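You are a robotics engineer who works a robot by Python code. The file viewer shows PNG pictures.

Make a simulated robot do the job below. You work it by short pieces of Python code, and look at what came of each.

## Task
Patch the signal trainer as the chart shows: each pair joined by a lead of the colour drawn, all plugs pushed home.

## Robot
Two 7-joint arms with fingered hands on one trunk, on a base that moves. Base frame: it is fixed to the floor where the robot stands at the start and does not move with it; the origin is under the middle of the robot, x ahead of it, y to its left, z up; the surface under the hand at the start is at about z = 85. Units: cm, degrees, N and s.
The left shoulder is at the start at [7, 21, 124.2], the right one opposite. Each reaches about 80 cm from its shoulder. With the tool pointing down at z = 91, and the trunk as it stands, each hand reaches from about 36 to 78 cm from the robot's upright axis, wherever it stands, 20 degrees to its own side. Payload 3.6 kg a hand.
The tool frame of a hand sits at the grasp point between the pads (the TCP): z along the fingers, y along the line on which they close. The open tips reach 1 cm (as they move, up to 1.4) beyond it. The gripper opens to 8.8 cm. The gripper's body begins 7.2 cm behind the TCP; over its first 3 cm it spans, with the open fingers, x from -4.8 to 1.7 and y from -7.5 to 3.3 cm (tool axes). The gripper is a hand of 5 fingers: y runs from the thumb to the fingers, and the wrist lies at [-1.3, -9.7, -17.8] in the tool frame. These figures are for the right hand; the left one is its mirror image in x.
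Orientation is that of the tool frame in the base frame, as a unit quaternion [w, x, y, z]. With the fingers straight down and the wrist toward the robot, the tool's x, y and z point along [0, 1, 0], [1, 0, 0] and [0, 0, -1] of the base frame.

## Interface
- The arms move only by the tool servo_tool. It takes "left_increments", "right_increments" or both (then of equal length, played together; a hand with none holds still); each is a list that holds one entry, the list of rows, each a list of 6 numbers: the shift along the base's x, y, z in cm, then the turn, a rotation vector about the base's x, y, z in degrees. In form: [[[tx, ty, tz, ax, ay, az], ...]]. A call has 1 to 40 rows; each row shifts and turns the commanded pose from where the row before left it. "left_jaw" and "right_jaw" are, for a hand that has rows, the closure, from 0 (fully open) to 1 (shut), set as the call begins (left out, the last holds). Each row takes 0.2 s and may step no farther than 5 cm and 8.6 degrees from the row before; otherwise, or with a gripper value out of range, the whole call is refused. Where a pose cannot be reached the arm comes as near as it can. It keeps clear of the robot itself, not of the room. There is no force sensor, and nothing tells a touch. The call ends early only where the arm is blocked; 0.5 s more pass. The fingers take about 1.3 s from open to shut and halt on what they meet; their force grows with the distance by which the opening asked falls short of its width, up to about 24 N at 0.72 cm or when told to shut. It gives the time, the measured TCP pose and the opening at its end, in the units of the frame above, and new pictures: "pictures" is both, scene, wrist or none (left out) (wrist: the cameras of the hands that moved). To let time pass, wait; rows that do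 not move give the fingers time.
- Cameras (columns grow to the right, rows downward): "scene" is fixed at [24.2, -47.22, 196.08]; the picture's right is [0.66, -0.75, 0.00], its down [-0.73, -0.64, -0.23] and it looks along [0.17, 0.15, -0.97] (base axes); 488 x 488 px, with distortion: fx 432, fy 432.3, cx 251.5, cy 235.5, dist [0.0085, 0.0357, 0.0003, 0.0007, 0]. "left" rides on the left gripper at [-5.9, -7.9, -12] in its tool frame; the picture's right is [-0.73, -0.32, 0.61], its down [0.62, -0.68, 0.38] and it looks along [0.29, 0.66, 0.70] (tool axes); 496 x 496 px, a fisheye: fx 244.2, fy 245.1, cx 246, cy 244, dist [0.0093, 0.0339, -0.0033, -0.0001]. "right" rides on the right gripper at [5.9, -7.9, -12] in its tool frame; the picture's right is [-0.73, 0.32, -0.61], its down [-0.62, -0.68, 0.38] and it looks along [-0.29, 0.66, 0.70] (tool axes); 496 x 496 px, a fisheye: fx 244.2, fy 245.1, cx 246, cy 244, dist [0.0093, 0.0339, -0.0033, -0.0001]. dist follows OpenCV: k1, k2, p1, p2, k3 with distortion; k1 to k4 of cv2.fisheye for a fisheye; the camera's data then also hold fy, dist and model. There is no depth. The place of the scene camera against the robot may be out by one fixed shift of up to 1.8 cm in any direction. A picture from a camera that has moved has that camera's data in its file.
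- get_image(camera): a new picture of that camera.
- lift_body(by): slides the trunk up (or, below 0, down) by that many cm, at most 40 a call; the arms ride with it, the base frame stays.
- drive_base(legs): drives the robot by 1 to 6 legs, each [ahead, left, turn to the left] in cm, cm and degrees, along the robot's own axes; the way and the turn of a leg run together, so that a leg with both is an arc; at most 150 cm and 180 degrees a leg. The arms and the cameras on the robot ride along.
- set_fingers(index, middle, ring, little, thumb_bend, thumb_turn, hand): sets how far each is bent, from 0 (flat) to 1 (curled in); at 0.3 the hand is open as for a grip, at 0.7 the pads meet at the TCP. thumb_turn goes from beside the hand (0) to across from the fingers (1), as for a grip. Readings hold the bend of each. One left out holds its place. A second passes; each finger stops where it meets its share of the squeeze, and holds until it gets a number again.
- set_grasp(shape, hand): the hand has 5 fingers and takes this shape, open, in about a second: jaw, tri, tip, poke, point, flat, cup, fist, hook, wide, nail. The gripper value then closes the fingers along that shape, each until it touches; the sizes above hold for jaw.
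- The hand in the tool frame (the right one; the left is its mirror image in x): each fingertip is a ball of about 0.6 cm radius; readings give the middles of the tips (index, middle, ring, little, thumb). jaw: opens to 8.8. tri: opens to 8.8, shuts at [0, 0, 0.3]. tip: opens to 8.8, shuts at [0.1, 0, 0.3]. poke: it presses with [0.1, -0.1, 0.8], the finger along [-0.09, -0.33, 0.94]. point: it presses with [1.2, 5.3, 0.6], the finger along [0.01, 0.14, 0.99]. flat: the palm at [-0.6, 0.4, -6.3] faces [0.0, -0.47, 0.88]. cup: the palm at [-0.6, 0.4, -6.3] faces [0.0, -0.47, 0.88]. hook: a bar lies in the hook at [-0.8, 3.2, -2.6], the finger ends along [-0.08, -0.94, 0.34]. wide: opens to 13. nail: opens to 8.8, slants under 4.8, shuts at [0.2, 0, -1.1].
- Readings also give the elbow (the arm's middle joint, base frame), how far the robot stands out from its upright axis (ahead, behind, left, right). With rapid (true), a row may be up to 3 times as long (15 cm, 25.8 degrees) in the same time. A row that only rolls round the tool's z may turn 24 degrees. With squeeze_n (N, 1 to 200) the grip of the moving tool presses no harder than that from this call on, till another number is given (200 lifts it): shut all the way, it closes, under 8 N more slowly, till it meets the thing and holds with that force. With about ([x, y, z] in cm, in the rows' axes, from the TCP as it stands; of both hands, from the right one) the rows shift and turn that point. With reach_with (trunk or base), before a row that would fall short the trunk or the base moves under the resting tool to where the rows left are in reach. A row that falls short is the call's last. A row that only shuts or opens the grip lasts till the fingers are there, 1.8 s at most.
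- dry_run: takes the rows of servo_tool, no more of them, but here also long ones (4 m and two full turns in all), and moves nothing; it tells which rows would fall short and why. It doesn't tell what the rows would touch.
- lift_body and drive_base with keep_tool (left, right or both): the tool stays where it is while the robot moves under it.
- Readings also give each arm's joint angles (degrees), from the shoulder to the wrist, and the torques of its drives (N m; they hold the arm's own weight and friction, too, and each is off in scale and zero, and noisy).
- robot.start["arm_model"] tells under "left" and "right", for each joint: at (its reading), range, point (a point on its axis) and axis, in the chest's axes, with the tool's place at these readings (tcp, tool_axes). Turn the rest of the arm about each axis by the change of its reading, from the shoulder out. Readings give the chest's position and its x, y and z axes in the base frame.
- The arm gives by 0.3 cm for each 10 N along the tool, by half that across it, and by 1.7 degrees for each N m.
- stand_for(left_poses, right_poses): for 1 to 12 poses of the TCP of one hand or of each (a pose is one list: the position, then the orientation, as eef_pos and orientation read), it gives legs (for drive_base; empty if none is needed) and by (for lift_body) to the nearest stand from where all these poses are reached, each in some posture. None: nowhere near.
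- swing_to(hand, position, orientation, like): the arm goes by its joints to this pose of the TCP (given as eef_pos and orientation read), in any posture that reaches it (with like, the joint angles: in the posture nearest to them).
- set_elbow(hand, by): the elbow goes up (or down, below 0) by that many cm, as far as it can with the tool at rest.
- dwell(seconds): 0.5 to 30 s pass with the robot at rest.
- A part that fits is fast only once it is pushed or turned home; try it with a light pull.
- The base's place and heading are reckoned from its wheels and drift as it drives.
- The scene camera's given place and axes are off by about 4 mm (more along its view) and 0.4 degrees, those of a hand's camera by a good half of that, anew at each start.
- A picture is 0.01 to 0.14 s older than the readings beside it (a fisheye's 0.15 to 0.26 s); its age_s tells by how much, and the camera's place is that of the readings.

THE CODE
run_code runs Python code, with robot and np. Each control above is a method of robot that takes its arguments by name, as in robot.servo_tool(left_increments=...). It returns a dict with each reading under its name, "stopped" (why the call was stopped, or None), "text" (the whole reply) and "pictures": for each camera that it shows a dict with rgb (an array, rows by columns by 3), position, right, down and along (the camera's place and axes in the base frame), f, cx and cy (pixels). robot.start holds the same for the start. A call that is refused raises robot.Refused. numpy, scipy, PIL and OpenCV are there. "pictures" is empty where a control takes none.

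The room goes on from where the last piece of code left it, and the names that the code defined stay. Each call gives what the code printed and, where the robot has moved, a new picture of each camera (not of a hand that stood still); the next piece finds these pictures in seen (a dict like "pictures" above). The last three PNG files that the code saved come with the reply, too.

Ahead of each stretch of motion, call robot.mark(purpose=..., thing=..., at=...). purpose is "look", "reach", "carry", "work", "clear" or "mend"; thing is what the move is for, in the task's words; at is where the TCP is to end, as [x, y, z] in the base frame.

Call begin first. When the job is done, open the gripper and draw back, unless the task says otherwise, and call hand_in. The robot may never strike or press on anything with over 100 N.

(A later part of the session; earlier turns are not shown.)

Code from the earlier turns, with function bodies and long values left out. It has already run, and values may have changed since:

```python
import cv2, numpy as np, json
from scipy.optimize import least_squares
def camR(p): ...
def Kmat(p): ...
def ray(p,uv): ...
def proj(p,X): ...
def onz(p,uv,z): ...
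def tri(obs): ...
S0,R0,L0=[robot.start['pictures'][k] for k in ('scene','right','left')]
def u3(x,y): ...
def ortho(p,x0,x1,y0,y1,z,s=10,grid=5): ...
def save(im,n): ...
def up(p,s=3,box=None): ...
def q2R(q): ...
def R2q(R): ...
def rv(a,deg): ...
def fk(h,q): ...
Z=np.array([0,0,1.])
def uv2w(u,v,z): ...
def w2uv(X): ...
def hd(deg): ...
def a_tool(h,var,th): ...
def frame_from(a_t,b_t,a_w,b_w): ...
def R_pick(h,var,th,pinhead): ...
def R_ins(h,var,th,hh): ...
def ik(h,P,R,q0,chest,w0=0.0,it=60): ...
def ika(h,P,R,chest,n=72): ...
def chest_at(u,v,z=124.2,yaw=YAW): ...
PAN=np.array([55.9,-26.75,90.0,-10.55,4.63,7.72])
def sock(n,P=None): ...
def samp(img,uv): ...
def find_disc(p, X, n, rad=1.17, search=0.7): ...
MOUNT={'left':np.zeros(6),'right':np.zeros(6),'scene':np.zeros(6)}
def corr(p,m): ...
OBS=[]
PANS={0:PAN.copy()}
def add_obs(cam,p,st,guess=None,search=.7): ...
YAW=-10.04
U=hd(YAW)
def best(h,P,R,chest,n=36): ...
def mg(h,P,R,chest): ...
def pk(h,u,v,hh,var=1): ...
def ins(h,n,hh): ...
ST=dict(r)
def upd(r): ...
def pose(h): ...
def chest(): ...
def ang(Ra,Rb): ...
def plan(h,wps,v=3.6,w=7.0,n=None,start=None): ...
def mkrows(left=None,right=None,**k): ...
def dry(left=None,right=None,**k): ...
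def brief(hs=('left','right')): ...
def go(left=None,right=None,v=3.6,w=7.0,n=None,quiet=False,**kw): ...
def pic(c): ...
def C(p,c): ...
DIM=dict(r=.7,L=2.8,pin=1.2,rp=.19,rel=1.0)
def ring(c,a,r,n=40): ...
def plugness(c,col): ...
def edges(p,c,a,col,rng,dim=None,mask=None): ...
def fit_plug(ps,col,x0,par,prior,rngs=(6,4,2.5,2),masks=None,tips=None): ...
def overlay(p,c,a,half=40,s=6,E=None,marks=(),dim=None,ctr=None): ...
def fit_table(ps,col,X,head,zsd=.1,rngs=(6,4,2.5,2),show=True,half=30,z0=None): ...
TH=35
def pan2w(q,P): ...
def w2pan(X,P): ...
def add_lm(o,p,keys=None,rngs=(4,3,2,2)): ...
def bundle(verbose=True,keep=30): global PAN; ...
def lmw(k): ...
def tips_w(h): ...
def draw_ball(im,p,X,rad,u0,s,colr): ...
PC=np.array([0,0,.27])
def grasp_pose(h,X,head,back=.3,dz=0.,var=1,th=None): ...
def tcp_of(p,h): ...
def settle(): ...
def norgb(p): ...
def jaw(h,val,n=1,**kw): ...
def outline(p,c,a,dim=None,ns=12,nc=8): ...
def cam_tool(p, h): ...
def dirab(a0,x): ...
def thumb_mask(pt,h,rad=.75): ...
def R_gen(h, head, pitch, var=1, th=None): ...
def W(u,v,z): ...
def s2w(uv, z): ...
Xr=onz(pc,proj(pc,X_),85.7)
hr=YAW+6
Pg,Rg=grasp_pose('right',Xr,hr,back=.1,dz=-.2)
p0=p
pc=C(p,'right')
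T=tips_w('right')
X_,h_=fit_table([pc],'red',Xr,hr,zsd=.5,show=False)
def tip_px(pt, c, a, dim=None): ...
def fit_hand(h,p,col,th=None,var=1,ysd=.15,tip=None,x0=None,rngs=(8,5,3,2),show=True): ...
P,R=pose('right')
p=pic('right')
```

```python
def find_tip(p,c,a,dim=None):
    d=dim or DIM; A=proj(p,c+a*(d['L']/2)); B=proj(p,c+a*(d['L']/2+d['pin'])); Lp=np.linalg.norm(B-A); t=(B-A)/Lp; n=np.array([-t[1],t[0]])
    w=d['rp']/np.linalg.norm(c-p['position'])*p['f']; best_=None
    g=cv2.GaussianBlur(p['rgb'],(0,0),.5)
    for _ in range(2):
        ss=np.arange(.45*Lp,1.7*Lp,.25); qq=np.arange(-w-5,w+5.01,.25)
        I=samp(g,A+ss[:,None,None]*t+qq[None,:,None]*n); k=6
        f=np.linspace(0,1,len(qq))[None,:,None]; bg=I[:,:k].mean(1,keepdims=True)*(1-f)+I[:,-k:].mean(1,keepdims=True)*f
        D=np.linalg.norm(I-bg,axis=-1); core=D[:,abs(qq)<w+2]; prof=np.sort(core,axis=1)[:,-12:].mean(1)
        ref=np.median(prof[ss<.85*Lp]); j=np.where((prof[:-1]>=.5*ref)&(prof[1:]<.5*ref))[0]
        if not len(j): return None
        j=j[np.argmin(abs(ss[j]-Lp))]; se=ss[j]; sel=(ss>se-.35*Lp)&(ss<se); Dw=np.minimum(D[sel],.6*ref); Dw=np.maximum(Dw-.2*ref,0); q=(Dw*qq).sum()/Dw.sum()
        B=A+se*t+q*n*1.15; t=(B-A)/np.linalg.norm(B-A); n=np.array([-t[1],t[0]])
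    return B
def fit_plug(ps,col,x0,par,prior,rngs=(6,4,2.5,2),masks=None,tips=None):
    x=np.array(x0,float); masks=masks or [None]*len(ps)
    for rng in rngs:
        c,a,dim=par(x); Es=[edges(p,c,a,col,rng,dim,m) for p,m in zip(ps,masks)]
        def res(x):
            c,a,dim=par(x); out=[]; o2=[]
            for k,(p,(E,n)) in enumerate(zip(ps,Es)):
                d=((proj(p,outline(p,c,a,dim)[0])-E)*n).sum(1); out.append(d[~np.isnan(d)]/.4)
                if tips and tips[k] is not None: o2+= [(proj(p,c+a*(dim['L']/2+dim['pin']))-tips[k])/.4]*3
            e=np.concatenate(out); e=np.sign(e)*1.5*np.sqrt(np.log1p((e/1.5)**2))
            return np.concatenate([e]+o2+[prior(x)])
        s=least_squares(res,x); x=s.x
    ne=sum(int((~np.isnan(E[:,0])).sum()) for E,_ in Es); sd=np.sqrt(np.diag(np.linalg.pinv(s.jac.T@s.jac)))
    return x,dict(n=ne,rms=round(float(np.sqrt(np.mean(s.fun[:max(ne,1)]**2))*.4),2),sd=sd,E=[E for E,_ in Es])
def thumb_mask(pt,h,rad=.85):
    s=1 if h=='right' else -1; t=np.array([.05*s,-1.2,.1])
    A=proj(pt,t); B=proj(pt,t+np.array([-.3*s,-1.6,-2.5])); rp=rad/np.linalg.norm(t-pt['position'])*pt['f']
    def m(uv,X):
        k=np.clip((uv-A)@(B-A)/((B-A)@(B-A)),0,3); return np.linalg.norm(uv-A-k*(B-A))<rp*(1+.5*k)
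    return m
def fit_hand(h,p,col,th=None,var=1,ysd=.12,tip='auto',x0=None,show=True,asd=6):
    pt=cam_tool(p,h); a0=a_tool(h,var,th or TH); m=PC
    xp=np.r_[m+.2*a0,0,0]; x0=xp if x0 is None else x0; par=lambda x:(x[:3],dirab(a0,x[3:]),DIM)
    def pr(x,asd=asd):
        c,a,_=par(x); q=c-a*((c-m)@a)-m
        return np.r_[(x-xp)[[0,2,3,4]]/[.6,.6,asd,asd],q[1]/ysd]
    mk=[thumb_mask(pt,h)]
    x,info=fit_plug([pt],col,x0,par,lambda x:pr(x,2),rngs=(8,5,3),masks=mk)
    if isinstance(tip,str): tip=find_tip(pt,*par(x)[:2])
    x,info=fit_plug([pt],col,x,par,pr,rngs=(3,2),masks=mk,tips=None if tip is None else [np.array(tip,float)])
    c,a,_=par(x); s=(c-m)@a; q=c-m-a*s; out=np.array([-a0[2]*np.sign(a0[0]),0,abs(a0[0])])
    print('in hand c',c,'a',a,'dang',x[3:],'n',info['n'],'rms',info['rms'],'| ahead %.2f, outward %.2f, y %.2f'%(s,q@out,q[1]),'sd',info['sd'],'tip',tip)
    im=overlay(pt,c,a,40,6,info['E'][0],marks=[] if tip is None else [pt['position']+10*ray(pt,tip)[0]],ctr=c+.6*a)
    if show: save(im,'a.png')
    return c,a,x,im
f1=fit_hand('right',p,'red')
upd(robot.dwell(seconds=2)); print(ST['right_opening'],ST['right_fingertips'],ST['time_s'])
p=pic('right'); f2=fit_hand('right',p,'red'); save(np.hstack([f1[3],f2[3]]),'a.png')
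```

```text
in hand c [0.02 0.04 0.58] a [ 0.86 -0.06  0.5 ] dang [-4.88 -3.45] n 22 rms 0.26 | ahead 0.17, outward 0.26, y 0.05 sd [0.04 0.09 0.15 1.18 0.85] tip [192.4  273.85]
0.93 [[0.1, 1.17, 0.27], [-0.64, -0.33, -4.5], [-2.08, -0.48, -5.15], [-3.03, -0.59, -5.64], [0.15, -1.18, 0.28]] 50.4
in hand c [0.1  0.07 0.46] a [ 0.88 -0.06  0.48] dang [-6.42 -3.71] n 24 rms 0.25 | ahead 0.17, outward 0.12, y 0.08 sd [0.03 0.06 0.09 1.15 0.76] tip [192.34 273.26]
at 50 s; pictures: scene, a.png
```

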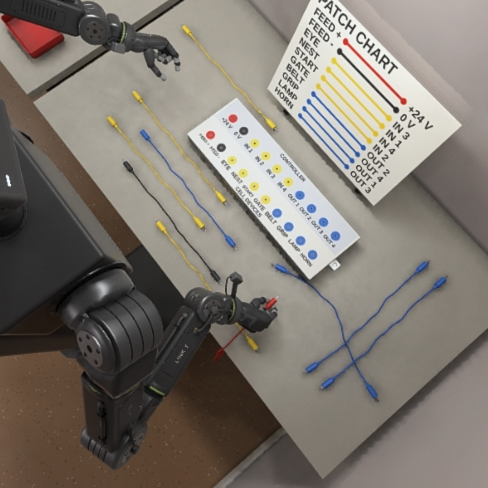

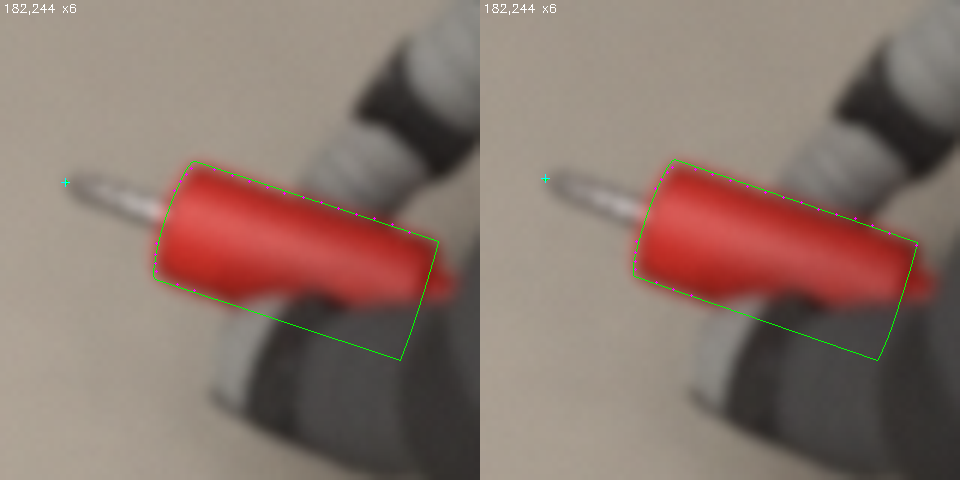

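```python
path1=[(W(48,-41,98),R_gen('right',20,5)),(W(59,-41,114),R_gen('right',85,25))]
path2=[(W(62,-38,123),R_gen('right',135,45)),(W(62,-30,127),R_gen('right',165,60)),(W(62,-17,119),R_gen('right',185,75)),(W(63.6,4.9,96),R_gen('right',195,90))]
d=robot.dry_run(**mkrows(right=path1,v=3,w=7)); print(d['text'][:200])
if 'every row' in d['text']:
    robot.mark(purpose='carry',thing='red lead',at=[float(x) for x in sock('+24V')+[0,0,1.7]])
    r=go(right=path1,v=3,w=7); print(ST['right_opening'],ST['time_s'])
```

```text
right hand would fall short: row 7, 8, 9, 10, 11, 12, 13, 14, 15, 16 (row 7: the arm would meet the robot's body; short by 1.4 cm and 3.0 degrees; another posture of the arm reaches the last pose; wit
at 50 s; pictures: scene
```

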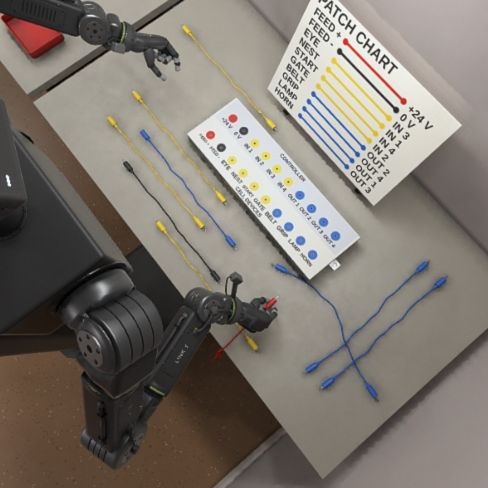

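```python
def ok(left=None,right=None,**k):
    a=mkrows(left,right,**k)
    if len(list(a.values())[0][0])>40:
        a={kk:[np.round(np.array(x[0]),4).tolist()] for kk,x in mkrows(left,right,v=7,w=14).items()}
    t=robot.dry_run(**a)['text']; t=t[:t.find('\n')] if 'every' in t else ' '.join(l for l in t.split('\n') if 'short' in l)
    return t
c1=[(W(49,-44,96),R_gen('right',35,12)),(W(58,-45,108),R_gen('right',75,28)),(W(61,-42,116),R_gen('right',105,38))]
c2=[(W(50,-42,96),R_gen('right',45,15)),(W(60,-42,114),R_gen('right',110,40))]
for c_ in (c1,c2): print(ok(right=c_,v=3,w=7)[:250]); print(ok(right=c_+path2)[:250])
```

```text
every row is in reach
every row is in reach
every row is in reach
every row is in reach
at 50 s; pictures: scene
```

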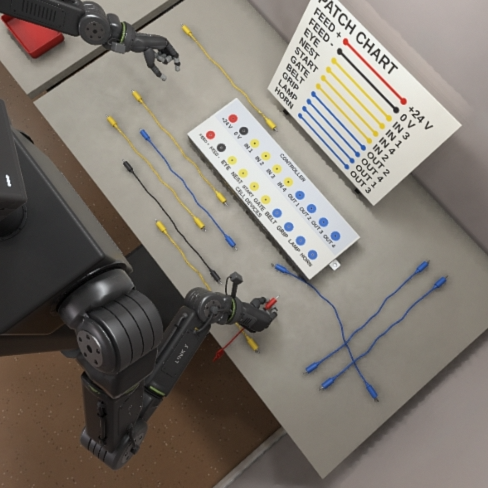

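```python
robot.mark(purpose='carry',thing='red lead',at=[float(x) for x in sock('+24V')+[0,0,1.7]])
r=go(right=c2,v=3,w=8); print(ST['right_opening'],ST['time_s'])
p=pic('right'); f=fit_hand('right',p,'red')
```

```text
right rows 16 err [ 0.   -0.13  0.02] 0.56 open 0.01 q [33.0, 71.3, -23.2, 116.9, 67.9, -71.9, 12.9]
0.01 54.1
in hand c [0.16 0.   0.38] a [0.82 0.   0.57] dang [0. 0.] n 0 rms 0.0 | ahead 0.20, outward -0.00, y 0.00 sd [0.6  0.12 0.6  6.   6.  ] tip None
at 55 s; pictures: scene, right, a.png
```

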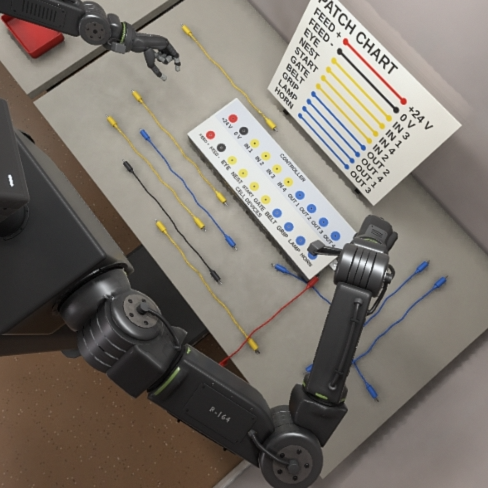

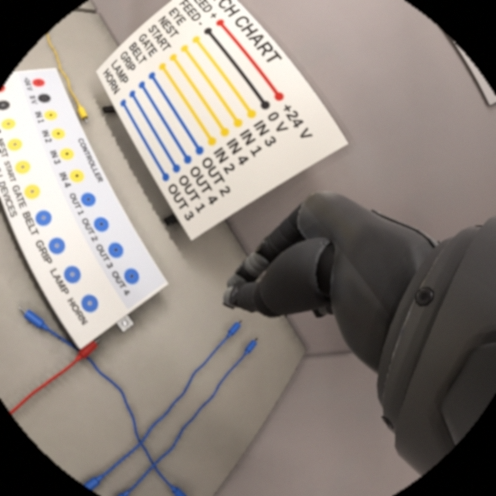

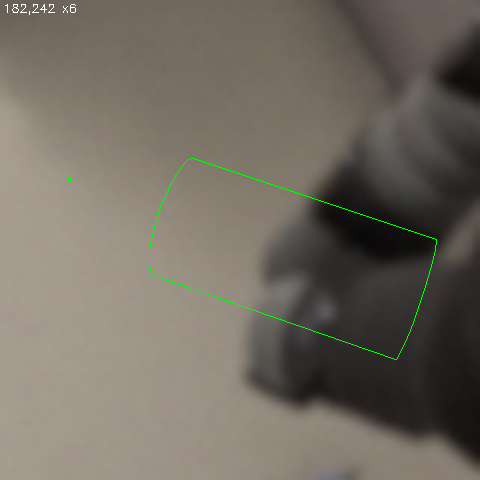

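```python
settle(); pr_=pic('right'); ps=pic('scene')
save(np.hstack([up(ps,5,(205,245,345,385)),up(pr_,5,(0,290,140,430))]),'a.png')
print(w2uv(s2w([(311,283),(224,361)],85.8)),w2uv(onz(C(pr_,'right'),(88,350),85.9)),ST['time_s'])
```

```text
[[ 51.94 -42.2   85.8 ]
 [ 22.85 -43.4   85.8 ]] [ 52.51 -42.57  85.9 ] 54.1
at 56 s; pictures: a.png
```

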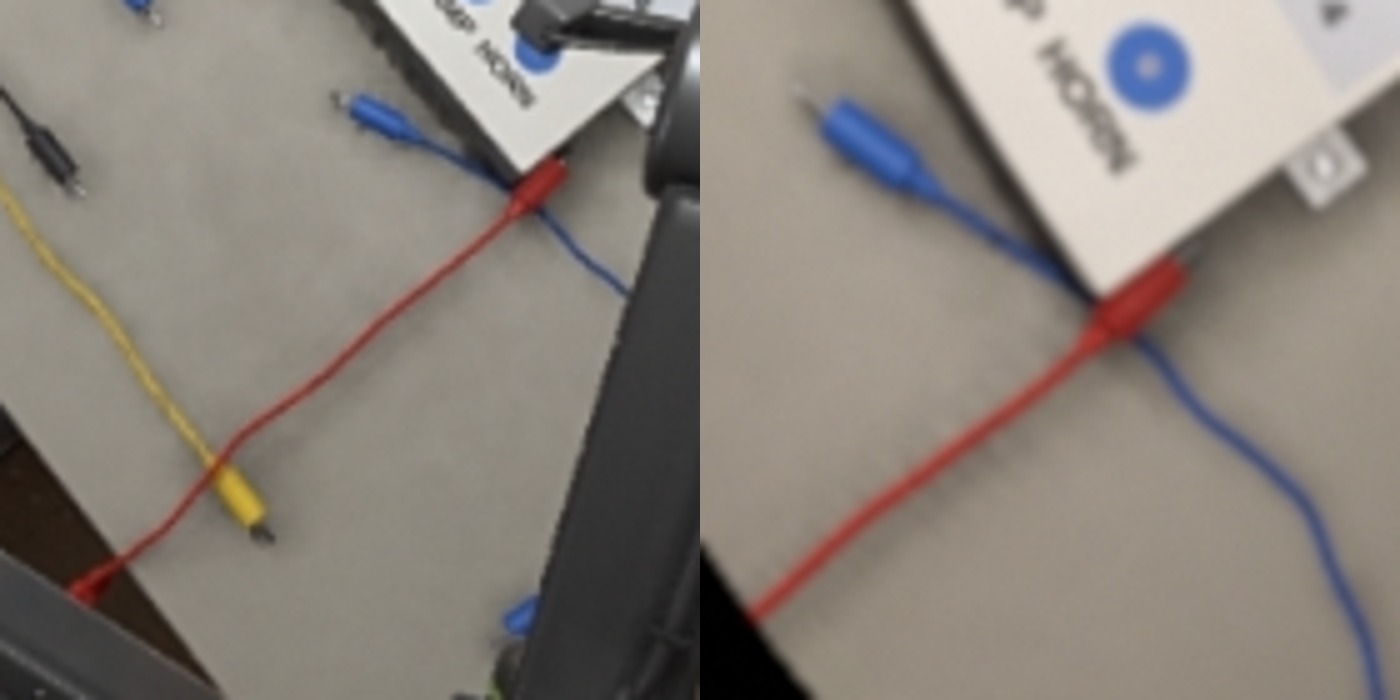

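```python
XB=W(21,-43.4,77)
for th in (35,50):
  for hh in (-75,-60,-45,-30,-15,0):
    R=R_gen('right',hh+180,90,th=th); b=best('right',XB,R,chest()); o=ika('right',XB,R,chest())
    o=o[(o[:,5]<0)&(o[:,1]<90)]; b=o[np.argmax(o[:,7])]; print(th,hh,b[:8],w2uv(b[9:]))
pt=cam_tool(pr_,'right')
for uv in ((270,281),(282,260)):
    d=ray(pt,uv)[0]; print(pt['position']+d*(-.8-pt['position'][0])/d[0])
```

```text
35 -75 [-49.96  33.5  -32.42  95.09 -85.79 -66.23  70.5   14.77] [ -0.98 -45.49 112.88]
35 -60 [-50.14  40.54 -36.73  92.37 -95.05 -62.55  76.11  15.86] [  0.41 -48.47 114.31]
35 -45 [ -46.53   48.79  -45.39   88.98 -102.76  -62.31   81.59   18.69] [  3.29 -51.56 115.3 ]
35 -30 [ -44.92   53.63  -48.01   85.11 -115.47  -59.33   88.14   21.08] [  4.98 -53.27 116.26]
35 -15 [ -41.69   57.93  -51.14   81.01 -129.11  -57.77   95.07   23.23] [  6.93 -54.64 116.93]
35 0 [ -30.59   63.17  -64.62   76.91 -137.65  -59.7    98.89   21.3 ] [ 10.51 -56.03 117.17]
50 -75 [-48.63  47.55 -39.85 103.25 -72.01 -62.94  79.11  17.37] [  2.59 -51.23 115.48]
50 -60 [-46.42  54.4  -46.33 100.67 -81.01 -58.9   83.16  19.58] [  4.89 -53.57 116.8 ]
50 -45 [-41.58  60.7  -54.62  97.65 -90.72 -55.87  87.59  24.42] [  7.6  -55.44 117.85]
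50 -30 [ -32.73   66.14  -66.27   94.37 -100.73  -53.86   92.     27.14] [ 10.63 -56.82 118.62]
50 -15 [ -28.06   69.33  -70.31   91.07 -115.2   -49.36   97.81   31.64] [ 12.24 -57.58 119.46]
50 0 [ -20.15   71.95  -76.9    87.93 -130.71  -46.35  104.63   33.29] [ 14.09 -58.14 120.05]
[-0.8   0.02 -2.4 ]
[-0.8   1.45 -2.92]
at 56 s; pictures: none, as the robot has not moved
```

```python
Rb=R_gen('right',155,90,th=48)
pre=W(14.0,-41,79.5)
for c_ in ([(W(36,-50,102),R_gen('right',130,65,th=48)),(W(18,-47,93),R_gen('right',148,85,th=48)),(pre,Rb),(XB,Rb)],
           [(W(40,-48,98),R_gen('right',100,50,th=48)),(W(19,-46,91),R_gen('right',140,80,th=48)),(pre,Rb),(XB,Rb)],
           [(W(40,-54,98),R_gen('right',130,65,th=48)),(W(19,-52,91),R_gen('right',150,85,th=48)),(pre,Rb),(XB,Rb)]):
    print(ok(right=c_)[:300])
```

```text
every row is in reach
every row is in reach
every row is in reach
at 56 s; pictures: scene
```

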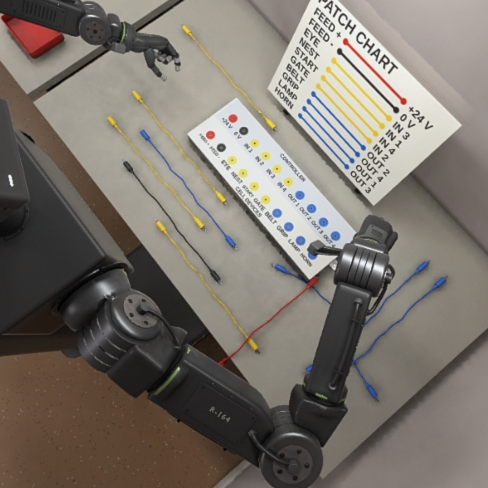

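```python
robot.mark(purpose='mend',thing='red lead',at=[float(x) for x in XB])
r=go(right=[(W(36,-50,102),R_gen('right',130,65,th=48)),(W(18,-47,93),R_gen('right',148,85,th=48)),(pre,Rb)],right_jaw=.55); settle(); brief(['right'])
p=pic('right'); ps=pic('scene'); pc=C(p,'right')
save(np.hstack([up(ps,6,(190,320,270,400)),overlay(pc,XB,-Z,60,4)]),'a.png')
```

```text
right rows 20 err [ 0.08 -0.06 -0.18] 0.37 open 3.96 q [-6.9, 63.9, -114.0, 94.7, 87.1, 77.6, -97.0]
right uvz [ 14.09 -41.04  79.32] open 3.96 q [-6.9, 63.9, -114.0, 94.7, 87.1, 77.6, -97.0] elbow [ 14.49 -56.6  115.82]
at 62 s; pictures: scene, right, a.png
```

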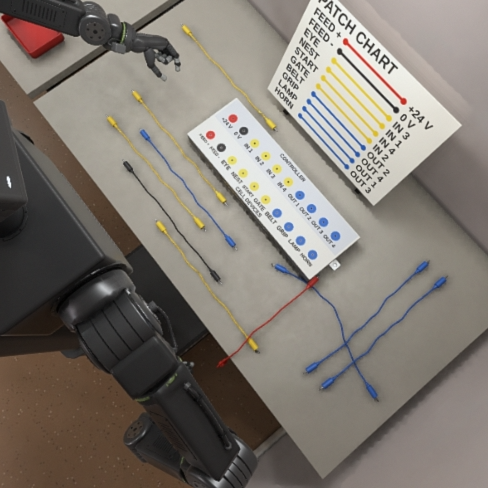

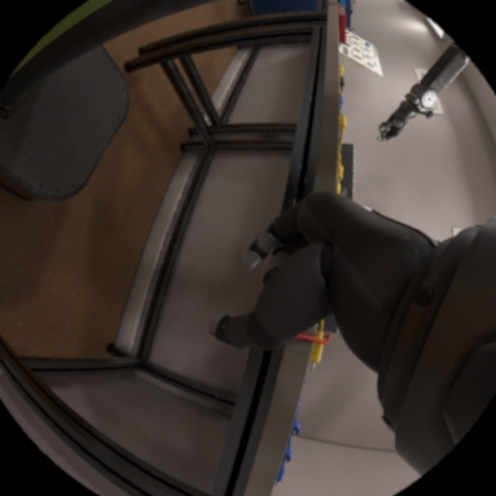

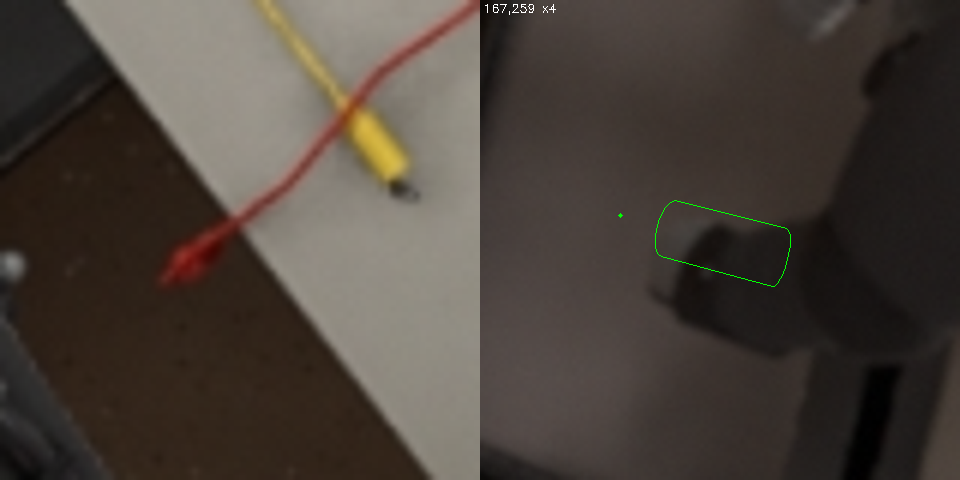

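```python
pA=p
print(w2uv(s2w([(221.5,363.5)],80)),w2uv(s2w([(221.5,363.5)],77)))
r=go(right=[(W(17,-44,81),Rb)],v=2); settle(); brief(['right'])
p=pic('right'); pc=C(p,'right')
g=lambda im:np.clip((im/255.)**.6*255,0,255).astype(np.uint8)
save(g(overlay(pc,XB,None,75,5,ctr=pose('right')[0])),'a.png')
```

```text
[ 21.48 -43.52  80.  ] [ 21.21 -43.55  77.  ]
right rows 4 err [-0.11  0.09 -0.01] 0.12 open 3.96 q [-11.1, 71.4, -103.7, 98.3, 83.0, 71.2, -92.7]
right uvz [ 16.88 -43.93  80.99] open 3.96 q [-11.1, 71.4, -103.7, 98.3, 83.0, 71.2, -92.7] elbow [ 14.6  -58.33 119.49]
at 64 s; pictures: scene, right, a.png
```

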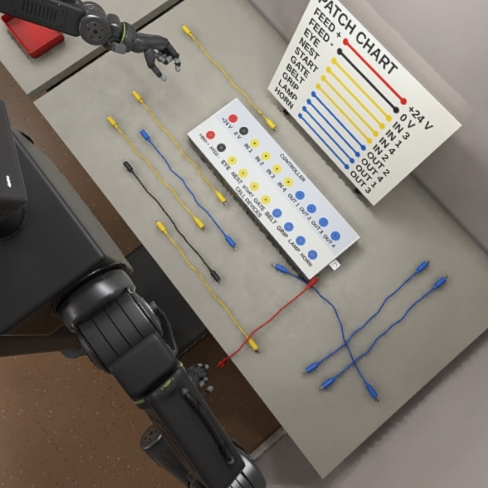

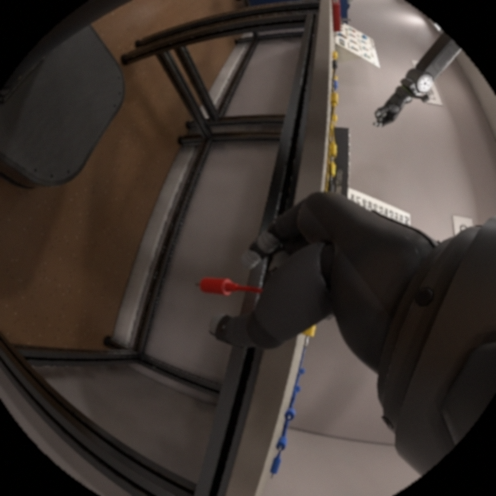

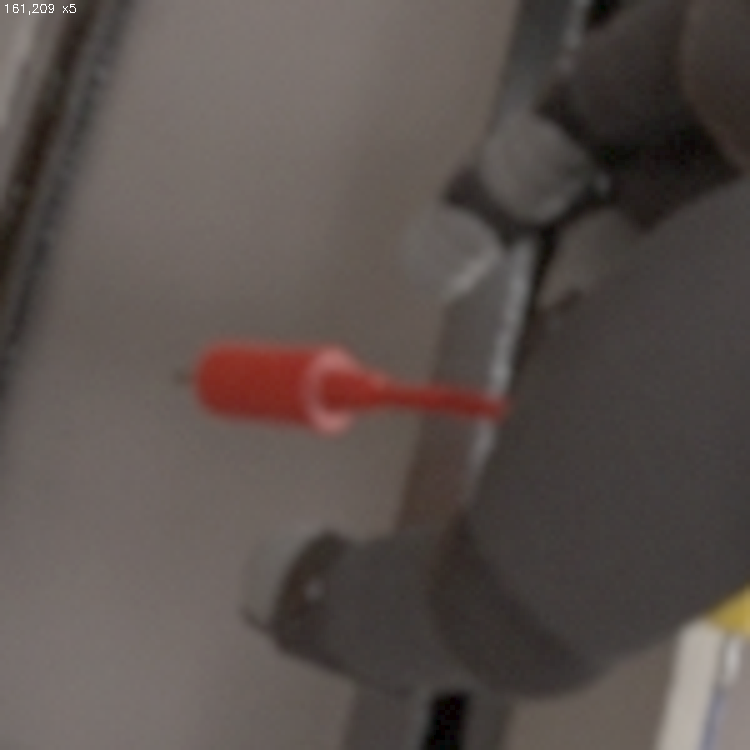

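```python
def scene_now(ps):
    # scene camera with its pose given in the present base frame
    q=corr(S0,MOUNT['scene']+OBS[2]['e']); Rz=rv([0,0,1],PAN[3]-PANS[0][3]); q=dict(q); q['rgb']=ps['rgb']
    q['position']=pan2w(w2pan(q['position'],PANS[0]),PAN); q['right'],q['down'],q['along']=(Rz@camR(q)).T; return q
ps=pic('scene'); Sc=scene_now(ps)
X,e=tri([(Sc,(222,362.7)),(pc,(214,285.8))]); print(w2uv(X),e)
x0=np.r_[X,0,0]; par=lambda x:(x[:3],dirab(-Z,x[3:]),DIM)
x,info=fit_plug([pc],'red',x0,par,lambda x:(x-x0)/[.8,.8,.8,15,15],tips=[np.array([195.5,284])]); c,a,_=par(x); print(w2uv(c),w2uv(a),info['n'],info['rms'],info['sd'])
save(np.hstack([g(overlay(pc,c,a,40,6,info['E'][0])),g(overlay(Sc,c,a,20,12))]),'a.png')
```

```text
[ 21.49 -43.63  77.38] [array([0.4, 0.5]), array([ 0.4, -1.8])]
[ 21.31 -43.74  77.64] [ 0.37 -0.05 -0.93] 34 0.19 [0.18 0.01 0.09 1.18 0.4 ]
at 64 s; pictures: a.png
```

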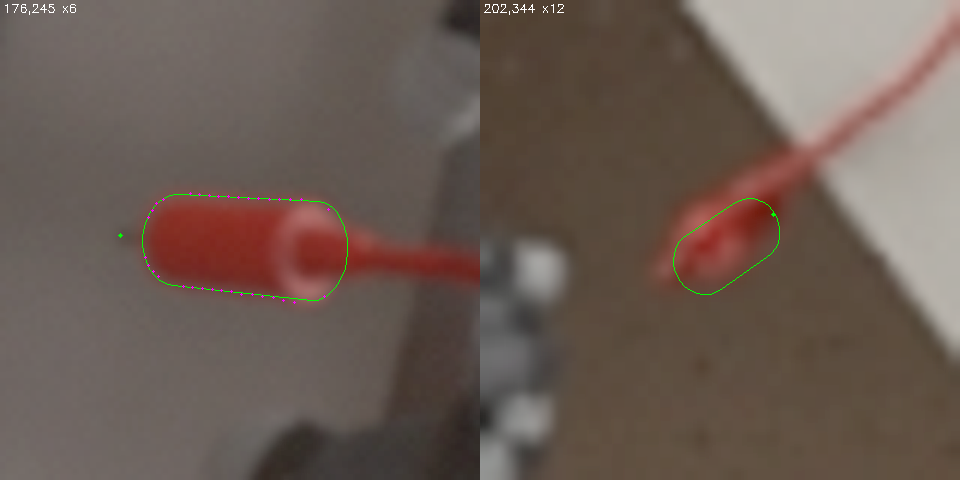

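```python
cB,aB=c,a
def pose_on(h,c,a,th,hh,depth=.45,back=.1):
    at=a_tool(h,1,th); R=frame_from(at,[0,0,1],a,hd(hh+YAW)); return c-back*a-R@(PC-[0,0,depth]),R
for th in (40,45,50):
  for hh in (-45,-30,-15,0):
    P,R=pose_on('right',cB,aB,th,hh); o=ika('right',P,R,chest()); o=o[(o[:,5]>0)&(o[:,1]<90)]; b=o[np.argmax(o[:,7])]
    print(th,hh,b[:8],ok(right=[(P-2.5*R[:,2],R),(P,R)])[:110])
```

```text
40 -45 [-48.03  -4.87  28.96  71.   -24.67  63.64 -37.94  17.36] every row is in reach
40 -30 [-51.31  11.77  12.02  67.27 -12.24  65.7  -50.73  14.69] every row is in reach
40 -15 [-51.06  28.08  -5.13  64.96  -1.36  67.26 -62.82  13.74] every row is in reach
40 0 [-49.05  38.63 -14.52  64.49  -1.91  67.2  -68.53  13.8 ] every row is in reach
45 -45 [-49.04  -6.31  31.7   75.24 -31.82  60.28 -29.25  16.69] every row is in reach
45 -30 [-50.02   2.26  27.58  72.09 -35.16  65.09 -33.64  15.91] every row is in reach
45 -15 [-49.12  43.21 -28.05  70.28  25.83  64.17 -74.96  16.83] every row is in reach
45 0 [-45.88  50.71 -34.13  70.14  20.04  62.51 -77.78  18.49] every row is in reach
50 -45 [-49.64  -7.49  34.25  78.99 -39.37  57.9  -20.01  15.51] every row is in reach
50 -30 [-49.16  -1.88  34.57  76.37 -47.69  64.79 -22.21  16.21] every row is in reach
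50 -15 [-46.52  50.9  -38.93  75.03  37.81  61.95 -78.7   19.05] every row is in reach
50 0 [-41.61  57.94 -46.38  75.21  32.33  59.28 -81.94  21.72] every row is in reach
at 64 s; pictures: scene
```

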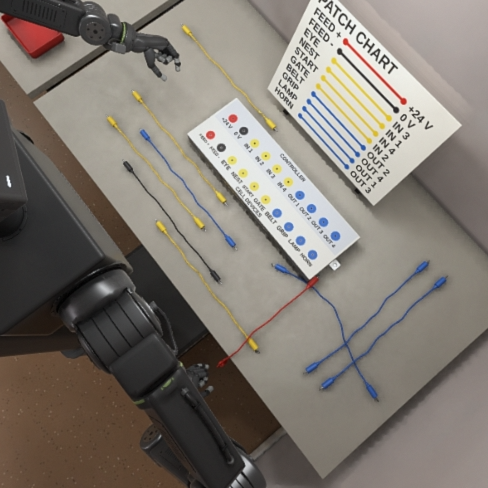

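```python
THB=42
Pg,Rg=pose_on('right',cB,aB,THB,-25)
r=go(right=[(Pg-2.2*hd(YAW+3)+.4*Z,Rg),(Pg,Rg)],v=1.5,w=6,right_jaw=.62); settle(); brief(['right'])
p=pic('right'); f=fit_hand('right',p,'red',th=THB,ysd=1); save(g(f[3]),'a.png')
```

```text
right rows 8 err [0.14 0.07 0.07] 0.21 open 3.48 q [-37.4, 47.6, -54.8, 68.8, 53.8, 77.7, -86.6]
right uvz [ 21.55 -43.71  77.73] open 3.48 q [-37.4, 47.6, -54.8, 68.8, 53.8, 77.7, -86.6] elbow [  5.4  -51.29 113.12]
in hand c [ 0.27 -0.22 -0.06] a [0.67 0.03 0.74] dang [5.74 1.91] n 22 rms 0.33 | ahead -0.07, outward -0.42, y -0.22 sd [0.07 0.15 0.23 0.9  0.81] tip [196.3  274.77]
at 66 s; pictures: scene, right, a.png
```

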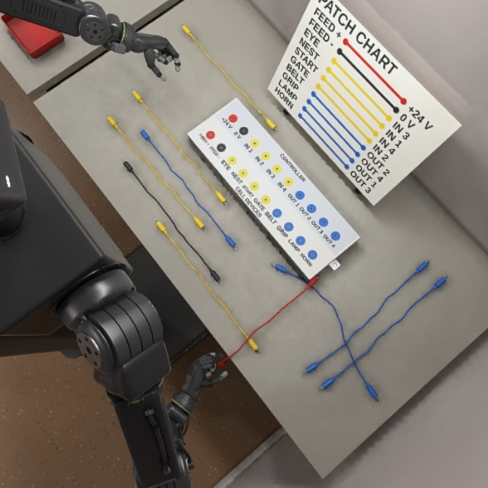

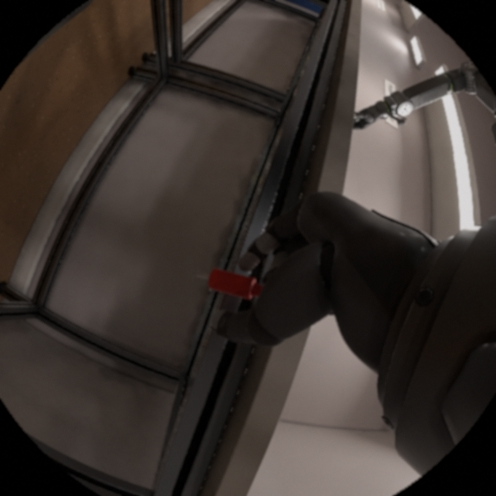

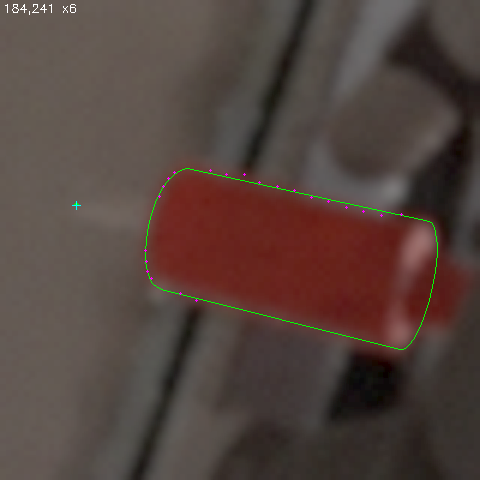

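```python
jaw('right',1.0,squeeze_n=12); upd(robot.dwell(seconds=.6)); settle(); print(ST['right_opening'],ST['right_fingertips'],ST['time_s'])
p=pic('right'); f2=fit_hand('right',p,'red',th=THB); save(np.hstack([g(f[3]),g(f2[3])]),'a.png')
```

```text
right open 1.24 tips [0.13, 1.07, 0.32] [0.04, -1.06, 0.23] bend [0.66, 0.97, 0.98, 0.99, 0.66, 1.0] None
1.2 [[0.13, 1.07, 0.32], [-0.72, -0.3, -4.82], [-2.15, -0.57, -5.35], [-2.92, -0.59, -5.85], [0.04, -1.06, 0.23]] 68.8
in hand c [ 0.09 -0.13  0.3 ] a [ 0.75 -0.07  0.66] dang [-0.91 -4.12] n 21 rms 0.32 | ahead 0.09, outward -0.04, y -0.13 sd [0.05 0.1  0.16 1.02 0.8 ] tip [193.82 277.4 ]
at 69 s; pictures: scene, right, a.png
```

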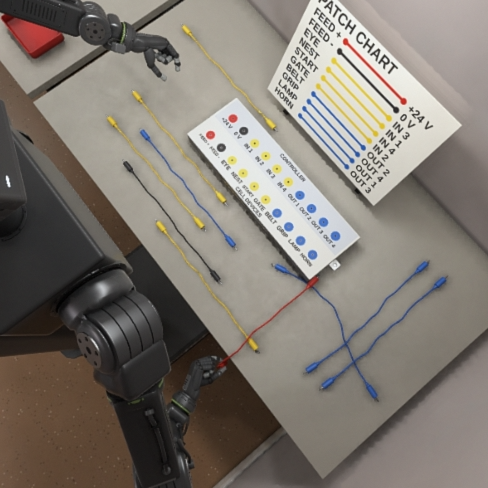

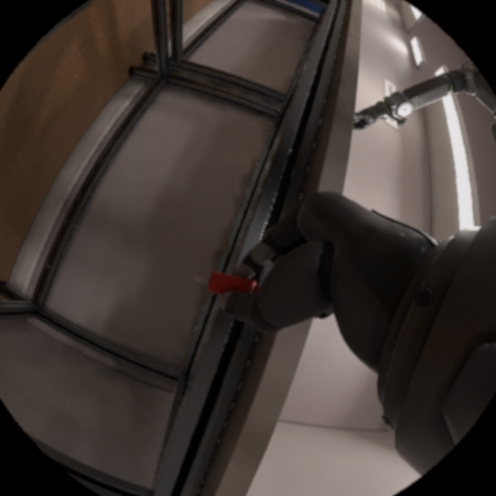

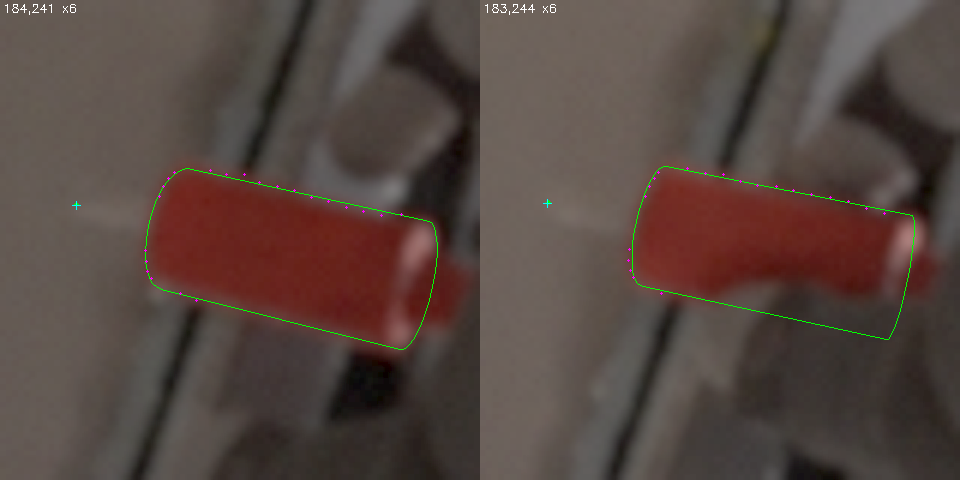

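```python
G=lambda hh,pitch=90: R_gen('right',hh+180,pitch,th=THB)
up1=[(W(19.5,-44.5,86),G(-25,100)),(W(22,-47,96),G(-25,92)),(W(38,-48,108),G(-20,85)),(W(53,-44,122),G(-10,80))]
up2=[(W(59,-38,128),G(-5,80)),(W(61,-29,127),G(0,80)),(W(62,-16,118),G(8,85)),(W(63.6,4.9,96.5),G(15))]
print(ok(right=up1)[:300]); print(ok(right=up1+up2)[:300])
```

```text
every row is in reach
right hand would fall short: row 31, 32, 33, 34, 35, 36, 37 (row 31: joint 1, 2 at its end (1 is at the shoulder); short by 3.0 cm and 1.0 degrees; another posture of the arm reaches the last pose; with reach_with the robot looks for a place from which the rows are in reach)
at 69 s; pictures: scene
```

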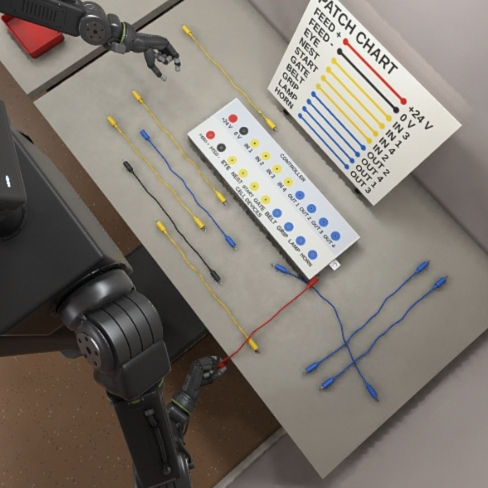

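```python
for up1 in ([(W(19.5,-44.5,86),G(-25,100)),(W(24,-47,95),G(-25,92)),(W(46,-48,100),G(-15,88)),(W(59,-46,112),G(-8,85))],
            [(W(19.5,-44.5,86),G(-25,100)),(W(24,-46,95),G(-15,92)),(W(46,-46,100),G(5,90)),(W(59,-45,112),G(5,90))],
            [(W(19.5,-44.5,86),G(-25,100)),(W(24,-47,95),G(-35,85)),(W(46,-48,100),G(-45,70)),(W(59,-46,112),G(-30,70))]):
    up2=[(W(60,-40,126),G(0,85)),(W(61,-29,127),G(5,85)),(W(62,-16,118),G(10,88)),(W(63.6,4.9,96.5),G(15))]
    print(ok(right=up1)[:200]); print('  ',ok(right=up1+up2,v=5,w=8.5)[:300])
```

```text
every row is in reach
   right hand would fall short: row 24, 25, 26, 27, 28, 29 (row 24: joint 1, 2 at its end (1 is at the shoulder); short by 1.0 cm and 0.0 degrees; another posture of the arm reaches the last pose; with reach_with the robot looks for a place from which the rows are in reach)
every row is in reach
   right hand would fall short: row 24, 25, 26, 27, 28, 29 (row 24: joint 1, 2 at its end (1 is at the shoulder); short by 1.1 cm and 0.0 degrees; another posture of the arm reaches the last pose; with reach_with the robot looks for a place from which the rows are in reach)
every row is in reach
   every row is in reach
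at 69 s; pictures: scene
```

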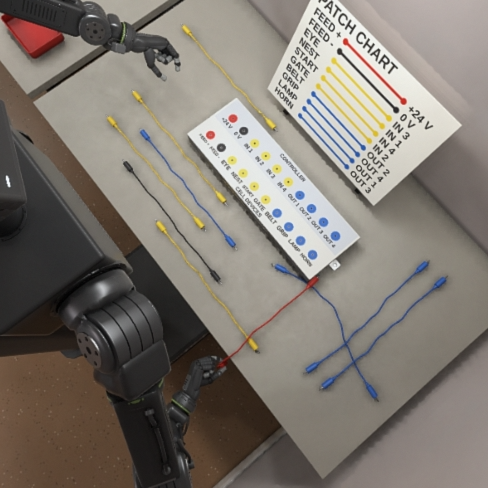

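```python
robot.mark(purpose='carry',thing='red lead',at=[float(x) for x in sock('+24V')+[0,0,1.7]])
r=go(right=up1,v=3.3,w=7); print(ST['right_opening'],ST['time_s']); brief(['right'])
p=pic('right'); f=fit_hand('right',p,'red',th=THB)
print(ok(right=up2,v=3)[:300])
```

```text
right rows 20 err [-0.04 -0.03 -0.01] 0.39 open 1.21 q [-13.9, 114.5, -9.6, 116.3, 115.8, -13.5, -56.9]
1.21 73.7
right uvz [ 58.97 -46.03 111.99] open 1.21 q [-13.9, 114.5, -9.6, 116.3, 115.8, -13.5, -56.9] elbow [ 23.42 -58.27 143.3 ]
in hand c [0.14 0.04 0.54] a [0.73 0.04 0.68] dang [1.28 2.34] n 22 rms 0.3 | ahead 0.28, outward 0.10, y 0.02 sd [0.05 0.09 0.14 3.68 2.48] tip None
every row is in reach
at 75 s; pictures: scene, right, a.png
```

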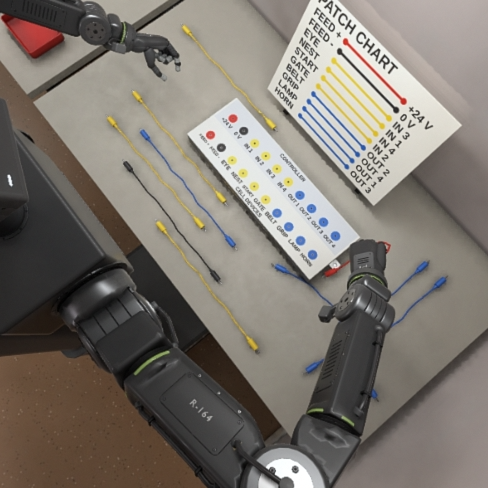

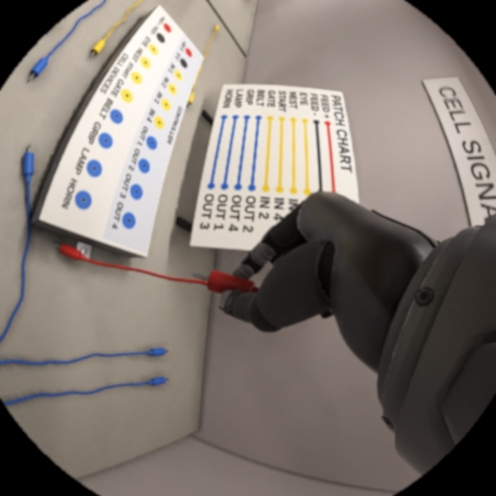

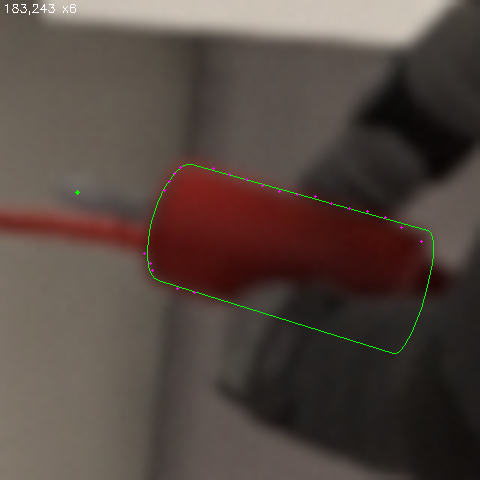

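```python
Sc=scene_now(seen['scene']); pc=C(seen['right'],'right')
X,e=tri([(Sc,(331.5,271)),(pc,(70,251))]); print(w2uv(X),e)
up2=[(W(60,-43,120),G(-15,75)),(W(61,-30,121),G(-5,80)),(W(62,-14,112),G(8,88)),(W(63.6,4.9,96.5),G(15))]
print(ok(right=up2,v=3)[:300])
o=ika('right',*pose('right'),chest(),36); print(o[o[:,7]>0][:,[0,1,2,3,4,5,6,7,11]])
```

```text
[ 58.35 -43.12  84.33] [array([-0.2, -0. ]), array([0.2, 0.3])]
every row is in reach
[[ -17.55   86.73   12.97  115.62   88.41  -42.03  -45.76   28.38  129.97]
 [  -6.18   78.54    7.28  115.62   83.91  -50.64  -46.56   28.38  125.87]
 [  -1.88   70.34    8.75  115.62   79.73  -59.19  -48.06   21.81  121.89]
 [   1.66   62.19   11.11  115.62   75.6   -67.62  -50.12   13.38  118.16]
 [   5.05   54.1    13.85  115.62   71.36  -75.9   -52.7     5.1   114.79]
 [ -17.55   86.73   12.97  115.62  -91.59   42.03  134.24   28.38  129.97]
 [  -6.18   78.54    7.28  115.62  -96.09   50.64  133.44   28.38  125.87]
 [  -1.88   70.34    8.75  115.62 -100.27   59.19  131.94   21.81  121.89]
 [   1.66   62.19   11.11  115.62 -104.4    67.62  129.88   13.38  118.16]
 [   5.05   54.1    13.85  115.62 -108.64   75.9   127.3     5.1   114.79]
 [ 125.37   -4.64  131.73  115.62  107.23   73.22    0.92    7.78  148.02]
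 [ 131.26    1.18  137.53  115.62  103.05   64.89   -1.49    9.47  150.38]
 [ 136.57    7.53  142.74  115.62   98.93   56.41   -3.38    4.26  152.12]
 [ -22.79  135.65  -17.54  115.62 -118.22  -13.98 -171.19    0.81  150.4 ]
 [ -19.36  127.7   -14.5   115.62 -156.77   -7.88 -137.16    7.23  148.05]
 [ -15.98  119.63  -11.7   115.62  139.33   -9.39  -77.75   24.67  145.14]
 [ -12.5   111.49   -9.23  115.62  112.18  -16.53  -55.13   28.38  141.77]
 [  -8.48  103.3    -7.46  115.62  100.65  -24.83  -48.22   28.38  138.04]
 [  -0.93   95.09   -9.31  115.62   93.66  -33.4   -46.02   28.38  134.07]
 [ -26.36  143.47  -20.84  115.62   76.34   22.07   -1.17    3.53  152.14]
 [ -22.79  135.65  -17.54  115.62   61.78   13.98    8.81   11.35  150.4 ]
 [ -19.36  127.7   -14.5   115.62   23.23    7.88   42.84   19.3   148.05]
 [ -15.98  119.63  -11.7   115.62  -40.67    9.39  102.25   27.37  145.14]
 [ -12.5   111.49   -9.23  115.62  -67.82   16.53  124.87   28.38  141.77]
 [  -8.48  103.3    -7.46  115.62  -79.35   24.83  131.78   28.38  138.04]
 [  -0.93   95.09   -9.31  115.62  -86.34   33.4   133.98   28.38  134.07]]
at 75 s; pictures: scene
```

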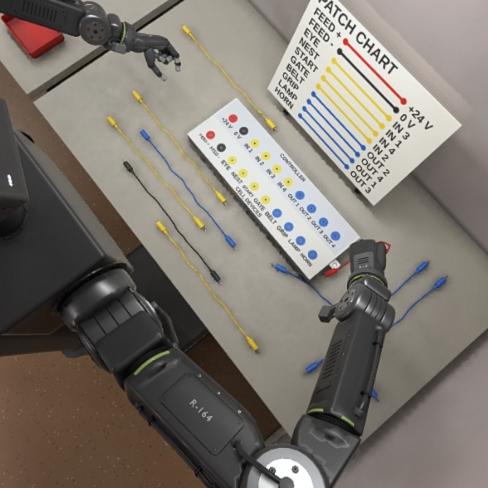

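```python
upd(robot.set_elbow(hand='right',by=-18)); brief(['right'])
up2=[(W(58,-44,121),G(-18,75)),(W(58,-40,126),G(-10,78))]
up3=[(W(59,-28,124),G(-3,80)),(W(61.5,-13,112),G(8,88)),(W(63.6,4.9,96.5),G(15))]
t=ok(right=up2+up3,v=3); print(t[:300])
if 'every' in t:
    r=go(right=up2,v=2,w=7); print(ST['right_opening'],ST['time_s']); brief(['right'])
```

```text
right uvz [ 58.96 -46.08 112.04] open 1.21 q [14.1, 91.6, -20.6, 116.3, 90.9, -38.4, -44.6] elbow [ 20.4  -60.7  132.15]
every row is in reach
right rows 10 err [0.14 0.15 0.  ] 0.31 open 1.1 q [34.8, 79.2, -10.1, 119.3, 100.6, -66.7, -57.4]
1.1 79.3
right uvz [ 58.11 -39.83 126.  ] open 1.1 q [34.8, 79.2, -10.1, 119.3, 100.6, -66.7, -57.4] elbow [ 23.44 -60.34 128.08]
at 80 s; pictures: scene, right
```

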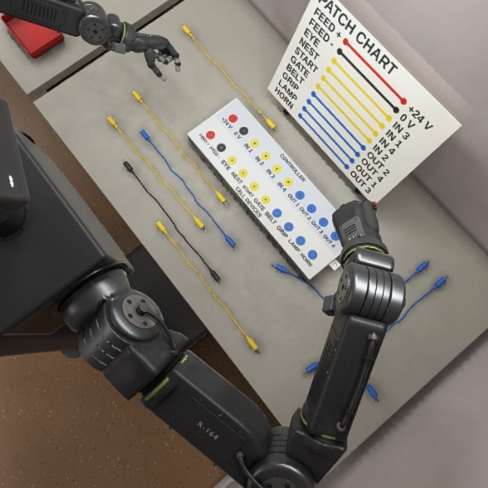

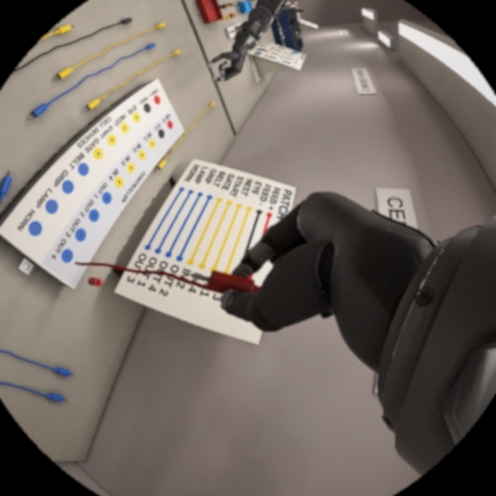

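```python
up3=[(W(54,-29,123),G(-3,78)),(W(56,-17,112),G(5,84)),(W(61,-4,102),G(12,88)),(W(63.6,4.9,95.5),G(15))]
r=go(right=up3,v=3.4,w=7,squeeze_n=9); print(ST['right_opening'],ST['time_s']); brief(['right'])
```

```text
right rows 19 err [-0.11 -0.19 -0.16] 0.51 open 1.11 q [38.1, 9.1, -63.6, 84.1, 38.1, -37.2, -62.5]
1.11 87.5
right uvz [63.52  4.7  95.34] open 1.11 q [38.1, 9.1, -63.6, 84.1, 38.1, -37.2, -62.5] elbow [ 38.02 -32.42 108.1 ]
at 87 s; pictures: scene, right
```

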